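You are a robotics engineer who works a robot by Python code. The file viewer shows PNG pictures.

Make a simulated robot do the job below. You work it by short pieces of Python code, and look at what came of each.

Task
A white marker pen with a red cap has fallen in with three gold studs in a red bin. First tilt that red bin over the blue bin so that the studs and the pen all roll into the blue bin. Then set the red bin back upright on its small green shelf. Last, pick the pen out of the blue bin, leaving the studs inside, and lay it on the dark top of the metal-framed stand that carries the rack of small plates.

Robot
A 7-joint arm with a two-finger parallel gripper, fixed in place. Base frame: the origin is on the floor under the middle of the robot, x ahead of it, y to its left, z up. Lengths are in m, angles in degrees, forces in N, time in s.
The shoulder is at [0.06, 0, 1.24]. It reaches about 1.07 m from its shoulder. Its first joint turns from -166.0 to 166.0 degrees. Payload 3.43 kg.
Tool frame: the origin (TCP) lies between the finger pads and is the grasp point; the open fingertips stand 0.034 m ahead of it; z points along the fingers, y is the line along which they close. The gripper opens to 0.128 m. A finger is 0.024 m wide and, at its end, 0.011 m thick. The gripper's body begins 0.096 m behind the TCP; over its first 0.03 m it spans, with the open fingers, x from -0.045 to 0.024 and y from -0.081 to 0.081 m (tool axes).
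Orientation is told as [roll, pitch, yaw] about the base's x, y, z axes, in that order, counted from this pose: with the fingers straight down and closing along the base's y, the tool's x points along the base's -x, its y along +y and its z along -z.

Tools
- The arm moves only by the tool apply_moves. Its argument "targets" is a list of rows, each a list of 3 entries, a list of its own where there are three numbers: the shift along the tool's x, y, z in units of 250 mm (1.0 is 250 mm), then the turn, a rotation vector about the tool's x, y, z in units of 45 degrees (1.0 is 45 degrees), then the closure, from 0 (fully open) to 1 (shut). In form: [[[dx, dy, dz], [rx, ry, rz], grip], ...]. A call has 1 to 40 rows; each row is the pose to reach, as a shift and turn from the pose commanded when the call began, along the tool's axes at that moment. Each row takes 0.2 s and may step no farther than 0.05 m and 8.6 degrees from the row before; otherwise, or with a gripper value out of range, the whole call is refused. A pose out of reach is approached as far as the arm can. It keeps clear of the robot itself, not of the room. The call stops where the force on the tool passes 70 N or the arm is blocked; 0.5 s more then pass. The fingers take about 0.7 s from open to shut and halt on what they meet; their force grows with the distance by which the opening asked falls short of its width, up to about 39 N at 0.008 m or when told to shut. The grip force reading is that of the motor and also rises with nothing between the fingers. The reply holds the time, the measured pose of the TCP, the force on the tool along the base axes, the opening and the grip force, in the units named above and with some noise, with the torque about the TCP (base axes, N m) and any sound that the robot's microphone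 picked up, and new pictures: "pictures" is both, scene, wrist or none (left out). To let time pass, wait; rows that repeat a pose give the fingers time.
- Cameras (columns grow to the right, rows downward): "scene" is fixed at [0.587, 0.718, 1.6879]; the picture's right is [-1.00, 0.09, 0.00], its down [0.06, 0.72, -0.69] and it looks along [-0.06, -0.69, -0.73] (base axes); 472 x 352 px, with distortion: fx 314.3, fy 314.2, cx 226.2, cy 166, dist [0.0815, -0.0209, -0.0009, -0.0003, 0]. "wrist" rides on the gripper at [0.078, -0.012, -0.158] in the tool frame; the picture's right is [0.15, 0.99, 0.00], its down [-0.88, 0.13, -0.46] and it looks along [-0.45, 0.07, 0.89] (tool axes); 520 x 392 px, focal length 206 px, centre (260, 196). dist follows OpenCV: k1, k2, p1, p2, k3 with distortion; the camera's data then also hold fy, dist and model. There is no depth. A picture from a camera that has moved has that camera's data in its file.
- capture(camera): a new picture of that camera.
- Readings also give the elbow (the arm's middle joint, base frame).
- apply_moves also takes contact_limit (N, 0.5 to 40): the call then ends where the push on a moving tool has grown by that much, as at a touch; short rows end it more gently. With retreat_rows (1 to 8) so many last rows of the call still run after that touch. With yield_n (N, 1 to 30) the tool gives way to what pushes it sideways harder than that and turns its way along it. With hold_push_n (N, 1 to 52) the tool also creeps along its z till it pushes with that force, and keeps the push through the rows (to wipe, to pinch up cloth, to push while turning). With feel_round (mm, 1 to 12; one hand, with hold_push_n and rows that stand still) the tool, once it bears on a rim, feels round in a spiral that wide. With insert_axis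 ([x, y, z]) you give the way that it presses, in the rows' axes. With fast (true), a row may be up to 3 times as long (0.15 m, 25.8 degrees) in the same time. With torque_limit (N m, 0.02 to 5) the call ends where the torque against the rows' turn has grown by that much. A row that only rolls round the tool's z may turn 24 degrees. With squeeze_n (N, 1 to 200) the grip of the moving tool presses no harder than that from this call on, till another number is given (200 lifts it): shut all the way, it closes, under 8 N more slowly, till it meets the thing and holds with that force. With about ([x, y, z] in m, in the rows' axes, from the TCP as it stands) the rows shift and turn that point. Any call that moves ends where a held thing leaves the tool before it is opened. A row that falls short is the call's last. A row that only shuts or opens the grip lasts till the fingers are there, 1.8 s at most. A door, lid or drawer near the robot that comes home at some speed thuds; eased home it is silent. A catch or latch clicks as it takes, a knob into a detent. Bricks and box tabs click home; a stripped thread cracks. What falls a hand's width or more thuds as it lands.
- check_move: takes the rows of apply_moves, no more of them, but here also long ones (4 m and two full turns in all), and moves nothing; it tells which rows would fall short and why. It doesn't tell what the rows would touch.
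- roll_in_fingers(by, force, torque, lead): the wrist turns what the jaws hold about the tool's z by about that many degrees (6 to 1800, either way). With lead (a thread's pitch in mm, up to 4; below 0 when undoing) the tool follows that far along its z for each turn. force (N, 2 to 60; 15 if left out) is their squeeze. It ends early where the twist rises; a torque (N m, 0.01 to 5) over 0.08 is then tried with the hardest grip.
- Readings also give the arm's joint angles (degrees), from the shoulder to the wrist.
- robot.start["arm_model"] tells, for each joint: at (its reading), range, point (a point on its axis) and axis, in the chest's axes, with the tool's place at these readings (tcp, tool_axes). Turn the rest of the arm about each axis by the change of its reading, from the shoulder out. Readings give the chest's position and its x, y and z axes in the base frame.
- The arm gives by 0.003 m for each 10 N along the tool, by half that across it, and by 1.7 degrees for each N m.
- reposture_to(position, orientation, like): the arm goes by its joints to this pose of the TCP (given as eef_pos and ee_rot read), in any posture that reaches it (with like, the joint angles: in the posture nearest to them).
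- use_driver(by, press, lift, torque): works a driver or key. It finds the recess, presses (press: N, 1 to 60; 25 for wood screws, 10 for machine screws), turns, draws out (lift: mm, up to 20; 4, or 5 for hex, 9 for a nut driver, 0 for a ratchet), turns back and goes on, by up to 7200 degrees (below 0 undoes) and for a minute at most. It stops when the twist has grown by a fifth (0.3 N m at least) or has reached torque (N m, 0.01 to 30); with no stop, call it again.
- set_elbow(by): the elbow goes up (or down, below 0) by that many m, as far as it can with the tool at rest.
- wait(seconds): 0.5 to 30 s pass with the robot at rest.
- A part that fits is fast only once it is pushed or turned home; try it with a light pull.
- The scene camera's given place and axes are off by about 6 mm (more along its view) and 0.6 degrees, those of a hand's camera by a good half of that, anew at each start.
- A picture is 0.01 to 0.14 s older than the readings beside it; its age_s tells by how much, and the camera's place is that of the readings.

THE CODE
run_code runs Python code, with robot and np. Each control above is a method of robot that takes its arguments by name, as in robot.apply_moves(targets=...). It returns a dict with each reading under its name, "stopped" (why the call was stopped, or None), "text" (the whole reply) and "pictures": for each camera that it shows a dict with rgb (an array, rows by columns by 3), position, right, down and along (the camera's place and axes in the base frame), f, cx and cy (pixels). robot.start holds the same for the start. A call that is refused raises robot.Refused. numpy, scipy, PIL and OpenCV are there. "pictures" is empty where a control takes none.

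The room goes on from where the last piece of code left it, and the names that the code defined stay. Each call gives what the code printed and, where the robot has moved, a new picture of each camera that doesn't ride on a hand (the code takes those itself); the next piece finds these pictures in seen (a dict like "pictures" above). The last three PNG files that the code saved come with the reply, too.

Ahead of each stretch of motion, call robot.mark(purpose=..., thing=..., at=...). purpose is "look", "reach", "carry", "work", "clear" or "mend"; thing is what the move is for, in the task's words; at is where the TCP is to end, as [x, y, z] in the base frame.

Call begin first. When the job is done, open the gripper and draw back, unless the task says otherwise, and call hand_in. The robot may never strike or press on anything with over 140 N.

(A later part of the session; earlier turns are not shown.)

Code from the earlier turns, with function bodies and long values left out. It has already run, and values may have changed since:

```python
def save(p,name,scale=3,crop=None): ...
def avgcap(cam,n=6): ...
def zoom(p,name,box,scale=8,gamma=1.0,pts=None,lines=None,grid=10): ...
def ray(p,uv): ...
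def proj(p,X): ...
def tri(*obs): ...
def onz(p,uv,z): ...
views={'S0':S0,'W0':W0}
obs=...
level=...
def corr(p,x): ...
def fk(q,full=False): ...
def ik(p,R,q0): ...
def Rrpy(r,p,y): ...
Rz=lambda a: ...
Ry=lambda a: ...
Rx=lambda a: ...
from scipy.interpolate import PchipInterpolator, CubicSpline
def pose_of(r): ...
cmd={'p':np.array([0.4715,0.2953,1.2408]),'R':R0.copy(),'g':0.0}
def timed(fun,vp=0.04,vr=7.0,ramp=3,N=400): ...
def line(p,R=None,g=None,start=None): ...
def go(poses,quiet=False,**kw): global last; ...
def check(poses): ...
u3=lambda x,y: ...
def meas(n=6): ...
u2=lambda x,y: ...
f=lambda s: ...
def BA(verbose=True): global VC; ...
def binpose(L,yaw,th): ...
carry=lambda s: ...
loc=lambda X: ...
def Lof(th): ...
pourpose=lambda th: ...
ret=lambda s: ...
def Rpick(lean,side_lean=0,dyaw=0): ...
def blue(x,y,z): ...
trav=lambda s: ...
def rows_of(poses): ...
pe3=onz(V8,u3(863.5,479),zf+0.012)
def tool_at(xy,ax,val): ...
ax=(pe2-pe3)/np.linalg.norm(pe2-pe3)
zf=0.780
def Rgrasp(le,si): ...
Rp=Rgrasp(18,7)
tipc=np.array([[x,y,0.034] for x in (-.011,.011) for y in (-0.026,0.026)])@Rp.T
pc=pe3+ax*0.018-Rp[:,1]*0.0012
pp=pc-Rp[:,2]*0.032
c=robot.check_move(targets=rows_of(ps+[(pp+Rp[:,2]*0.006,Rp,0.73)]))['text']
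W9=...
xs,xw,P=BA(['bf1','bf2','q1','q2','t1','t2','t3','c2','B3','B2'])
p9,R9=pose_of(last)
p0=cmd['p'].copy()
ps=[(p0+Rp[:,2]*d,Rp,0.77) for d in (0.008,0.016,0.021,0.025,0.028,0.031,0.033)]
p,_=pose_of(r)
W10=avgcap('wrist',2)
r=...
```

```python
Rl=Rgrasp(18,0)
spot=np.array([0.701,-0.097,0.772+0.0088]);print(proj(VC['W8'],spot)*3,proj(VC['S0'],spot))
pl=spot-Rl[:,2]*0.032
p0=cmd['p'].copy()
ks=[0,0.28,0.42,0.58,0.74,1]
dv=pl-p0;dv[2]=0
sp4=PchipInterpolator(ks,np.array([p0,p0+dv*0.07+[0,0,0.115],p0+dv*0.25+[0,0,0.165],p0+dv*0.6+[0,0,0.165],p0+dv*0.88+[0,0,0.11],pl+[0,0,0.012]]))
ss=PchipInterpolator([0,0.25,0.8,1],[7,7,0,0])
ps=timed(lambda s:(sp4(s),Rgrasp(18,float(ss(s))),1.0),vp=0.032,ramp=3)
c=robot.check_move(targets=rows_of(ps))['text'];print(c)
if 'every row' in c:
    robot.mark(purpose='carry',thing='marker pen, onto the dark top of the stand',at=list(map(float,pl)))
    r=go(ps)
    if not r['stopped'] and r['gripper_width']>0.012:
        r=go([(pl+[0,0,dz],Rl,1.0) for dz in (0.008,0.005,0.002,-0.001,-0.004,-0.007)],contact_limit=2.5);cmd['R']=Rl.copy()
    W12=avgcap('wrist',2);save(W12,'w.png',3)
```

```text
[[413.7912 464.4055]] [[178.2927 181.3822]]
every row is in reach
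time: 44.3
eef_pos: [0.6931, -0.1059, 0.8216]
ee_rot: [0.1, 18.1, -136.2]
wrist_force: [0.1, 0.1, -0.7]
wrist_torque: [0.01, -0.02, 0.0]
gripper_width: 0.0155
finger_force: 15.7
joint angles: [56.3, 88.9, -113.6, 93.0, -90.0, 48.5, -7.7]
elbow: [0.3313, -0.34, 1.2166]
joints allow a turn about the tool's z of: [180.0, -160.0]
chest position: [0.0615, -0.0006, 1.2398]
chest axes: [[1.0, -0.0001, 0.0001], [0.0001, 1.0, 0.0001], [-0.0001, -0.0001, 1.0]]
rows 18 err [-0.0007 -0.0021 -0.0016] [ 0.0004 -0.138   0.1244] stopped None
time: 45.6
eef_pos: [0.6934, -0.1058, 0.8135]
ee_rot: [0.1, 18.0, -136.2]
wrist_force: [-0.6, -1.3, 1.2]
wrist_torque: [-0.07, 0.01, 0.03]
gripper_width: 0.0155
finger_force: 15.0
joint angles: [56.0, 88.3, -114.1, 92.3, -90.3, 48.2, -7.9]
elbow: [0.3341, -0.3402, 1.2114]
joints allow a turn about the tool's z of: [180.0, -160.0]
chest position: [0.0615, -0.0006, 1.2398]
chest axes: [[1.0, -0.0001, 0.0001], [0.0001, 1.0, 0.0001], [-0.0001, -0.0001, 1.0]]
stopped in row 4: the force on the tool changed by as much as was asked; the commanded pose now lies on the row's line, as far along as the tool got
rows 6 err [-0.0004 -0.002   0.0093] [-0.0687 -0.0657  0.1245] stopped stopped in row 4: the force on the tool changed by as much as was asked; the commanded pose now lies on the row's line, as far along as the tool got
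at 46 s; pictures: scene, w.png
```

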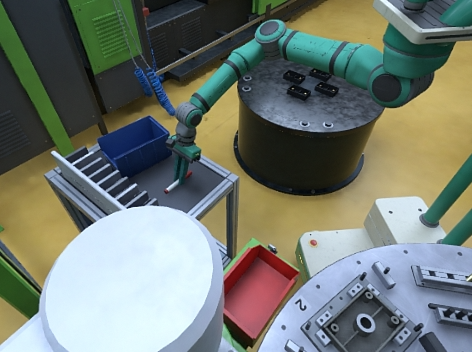

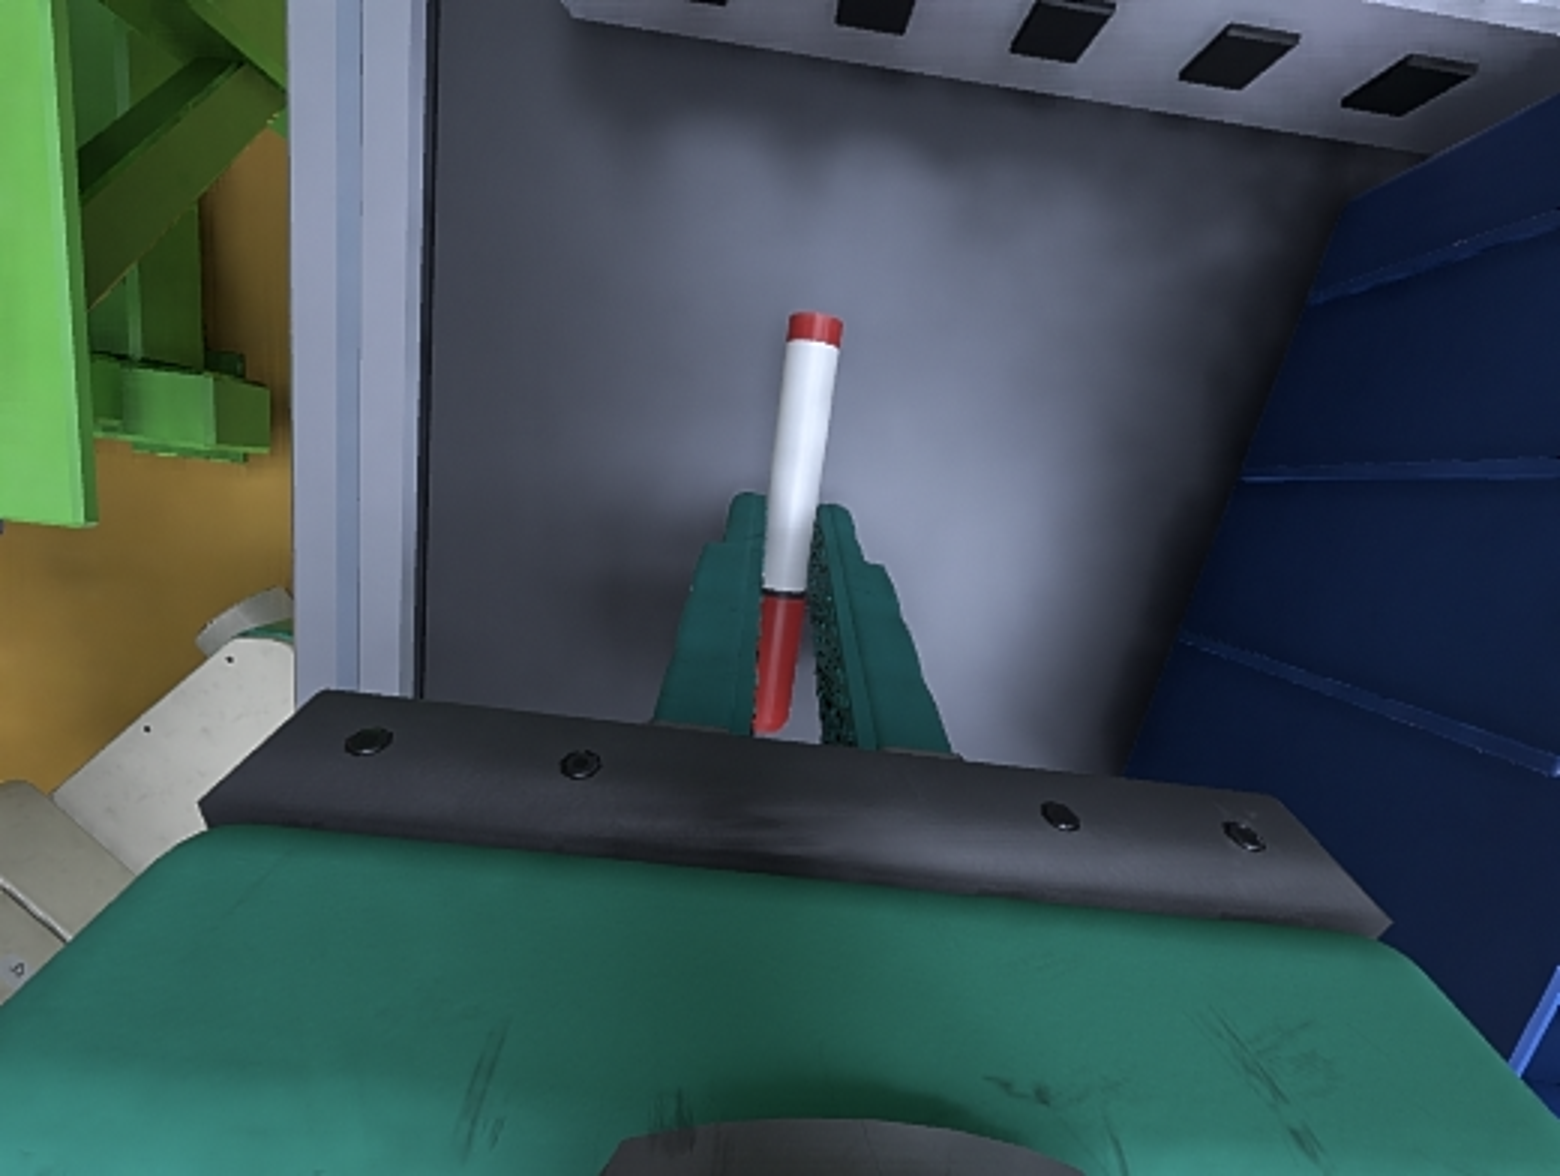

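```python
pend=np.array([0.74,-0.20,1.10])
robot.mark(purpose='clear',thing='marker pen',at=list(map(float,pend)))
p0=cmd['p'].copy()
f=lambda s:(p0+(pend-p0)*np.array([s**2,s**2,s]),Rl,0.72*(1-min(1,s*1.3)))
ps=[(p0,Rl,0.85),(p0,Rl,0.78),(p0,Rl,0.72)]+timed(f,vp=0.04,ramp=3)
c=robot.check_move(targets=rows_of(ps))['text'];print(c)
r=go(ps)
W13=avgcap('wrist',3);S13=avgcap('scene',3);save(W13,'w.png',3);save(S13,'s.png',3)
```

```text
every row is in reach
time: 49.1
eef_pos: [0.7386, -0.1984, 1.1024]
ee_rot: [0.1, 18.1, -136.4]
wrist_force: [0.0, -0.4, -0.8]
wrist_torque: [-0.01, -0.01, -0.04]
gripper_width: 0.1283
finger_force: 0.1
joint angles: [60.0, 104.8, -95.1, 80.5, -66.9, 71.1, -25.5]
elbow: [0.3059, -0.3452, 1.3448]
joints allow a turn about the tool's z of: [140.0, -150.0]
chest position: [0.0615, -0.0005, 1.2398]
chest axes: [[1.0, 0.0, 0.0], [0.0, 1.0, 0.0001], [0.0, -0.0001, 1.0]]
rows 14 err [-0.0014  0.0016  0.0024] [ 0.0002 -0.138  -0.0756] stopped None
at 49 s; pictures: scene, w.png, s.png
```

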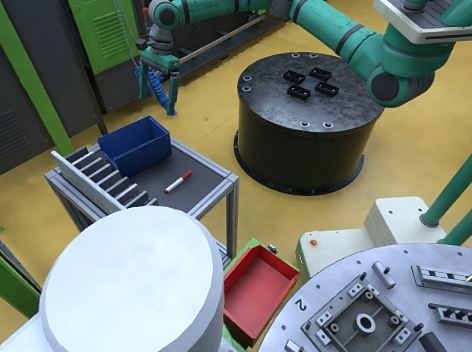

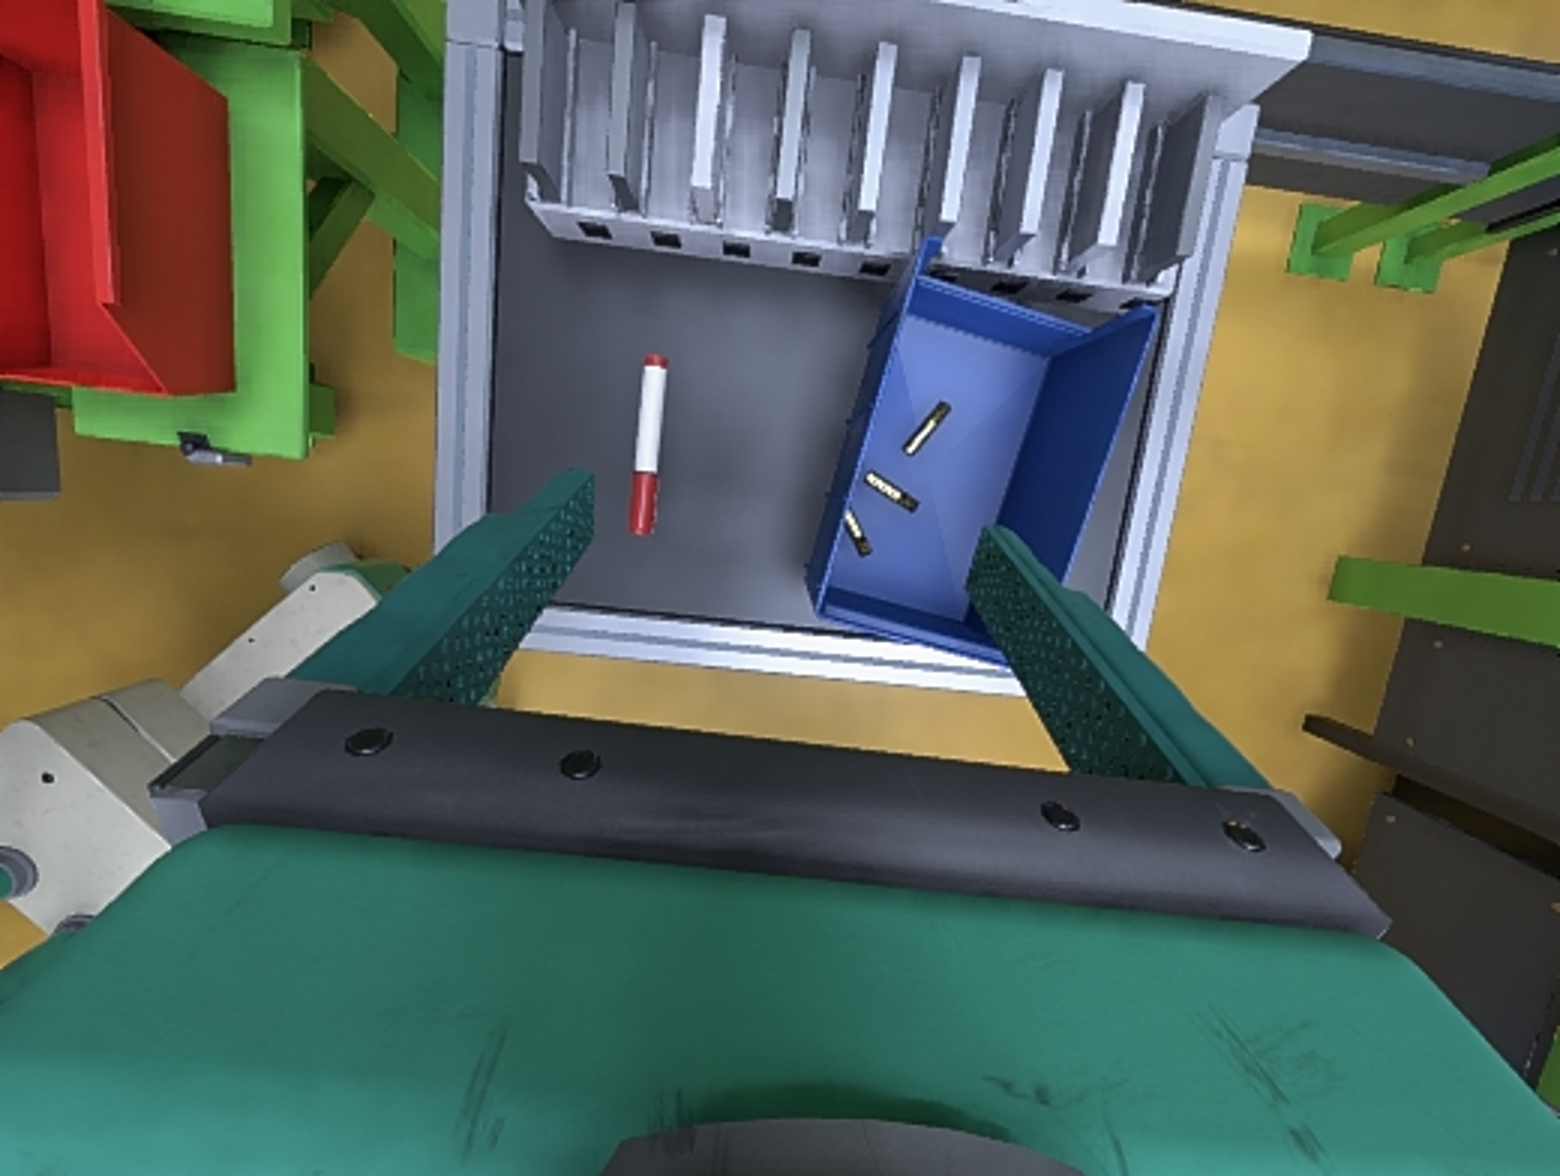

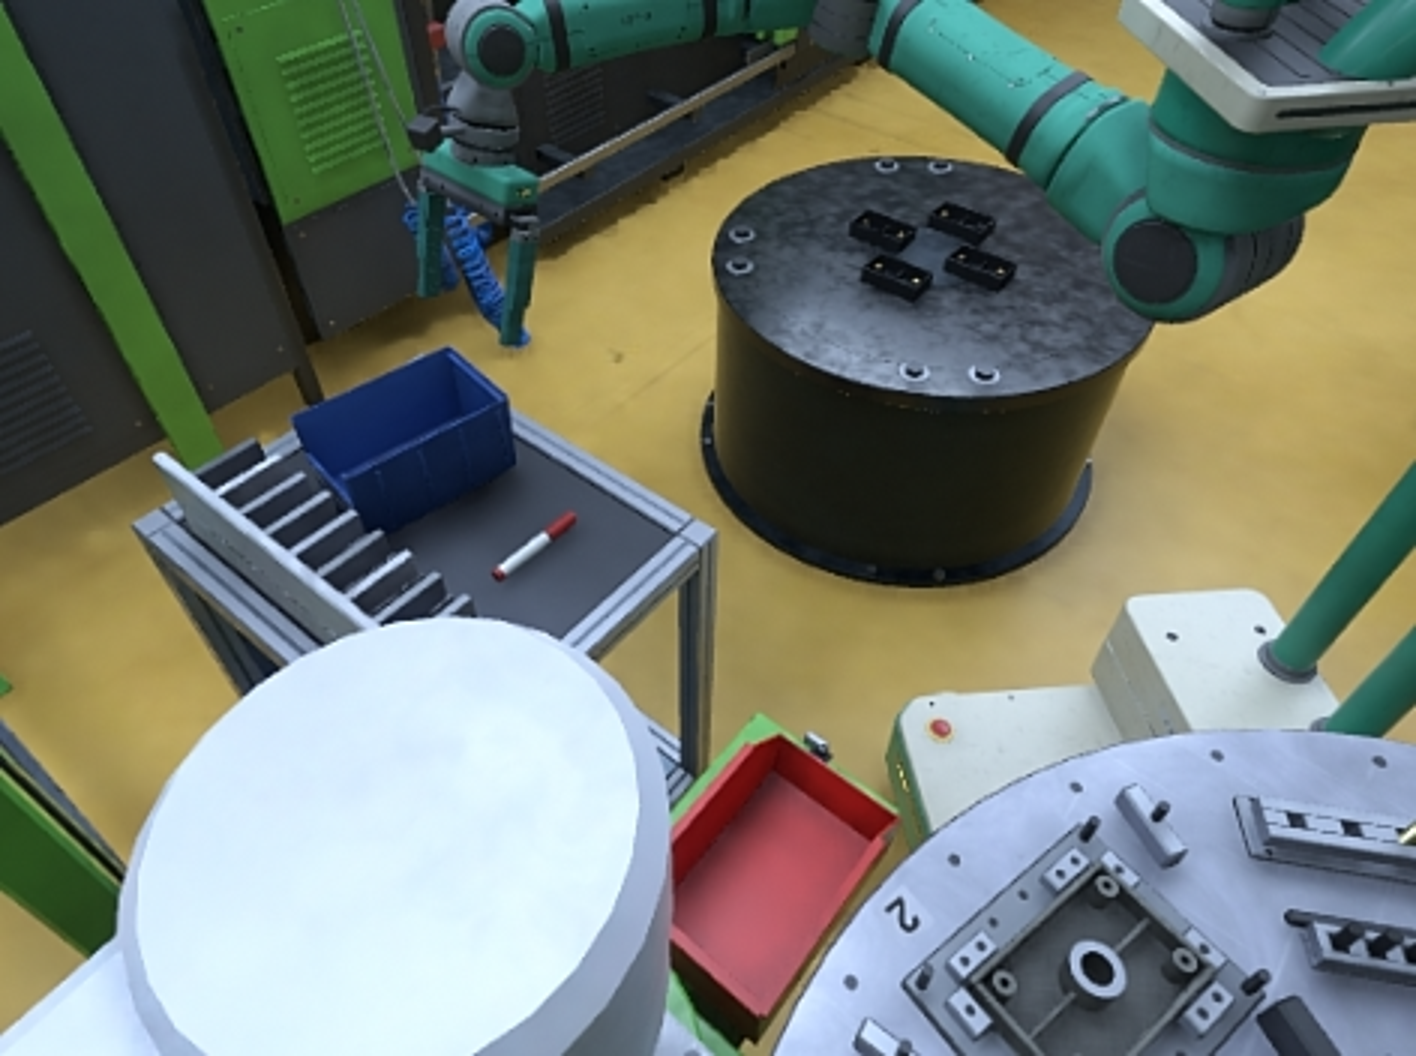

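Request:
hand_in()

```text
Handed in.
```

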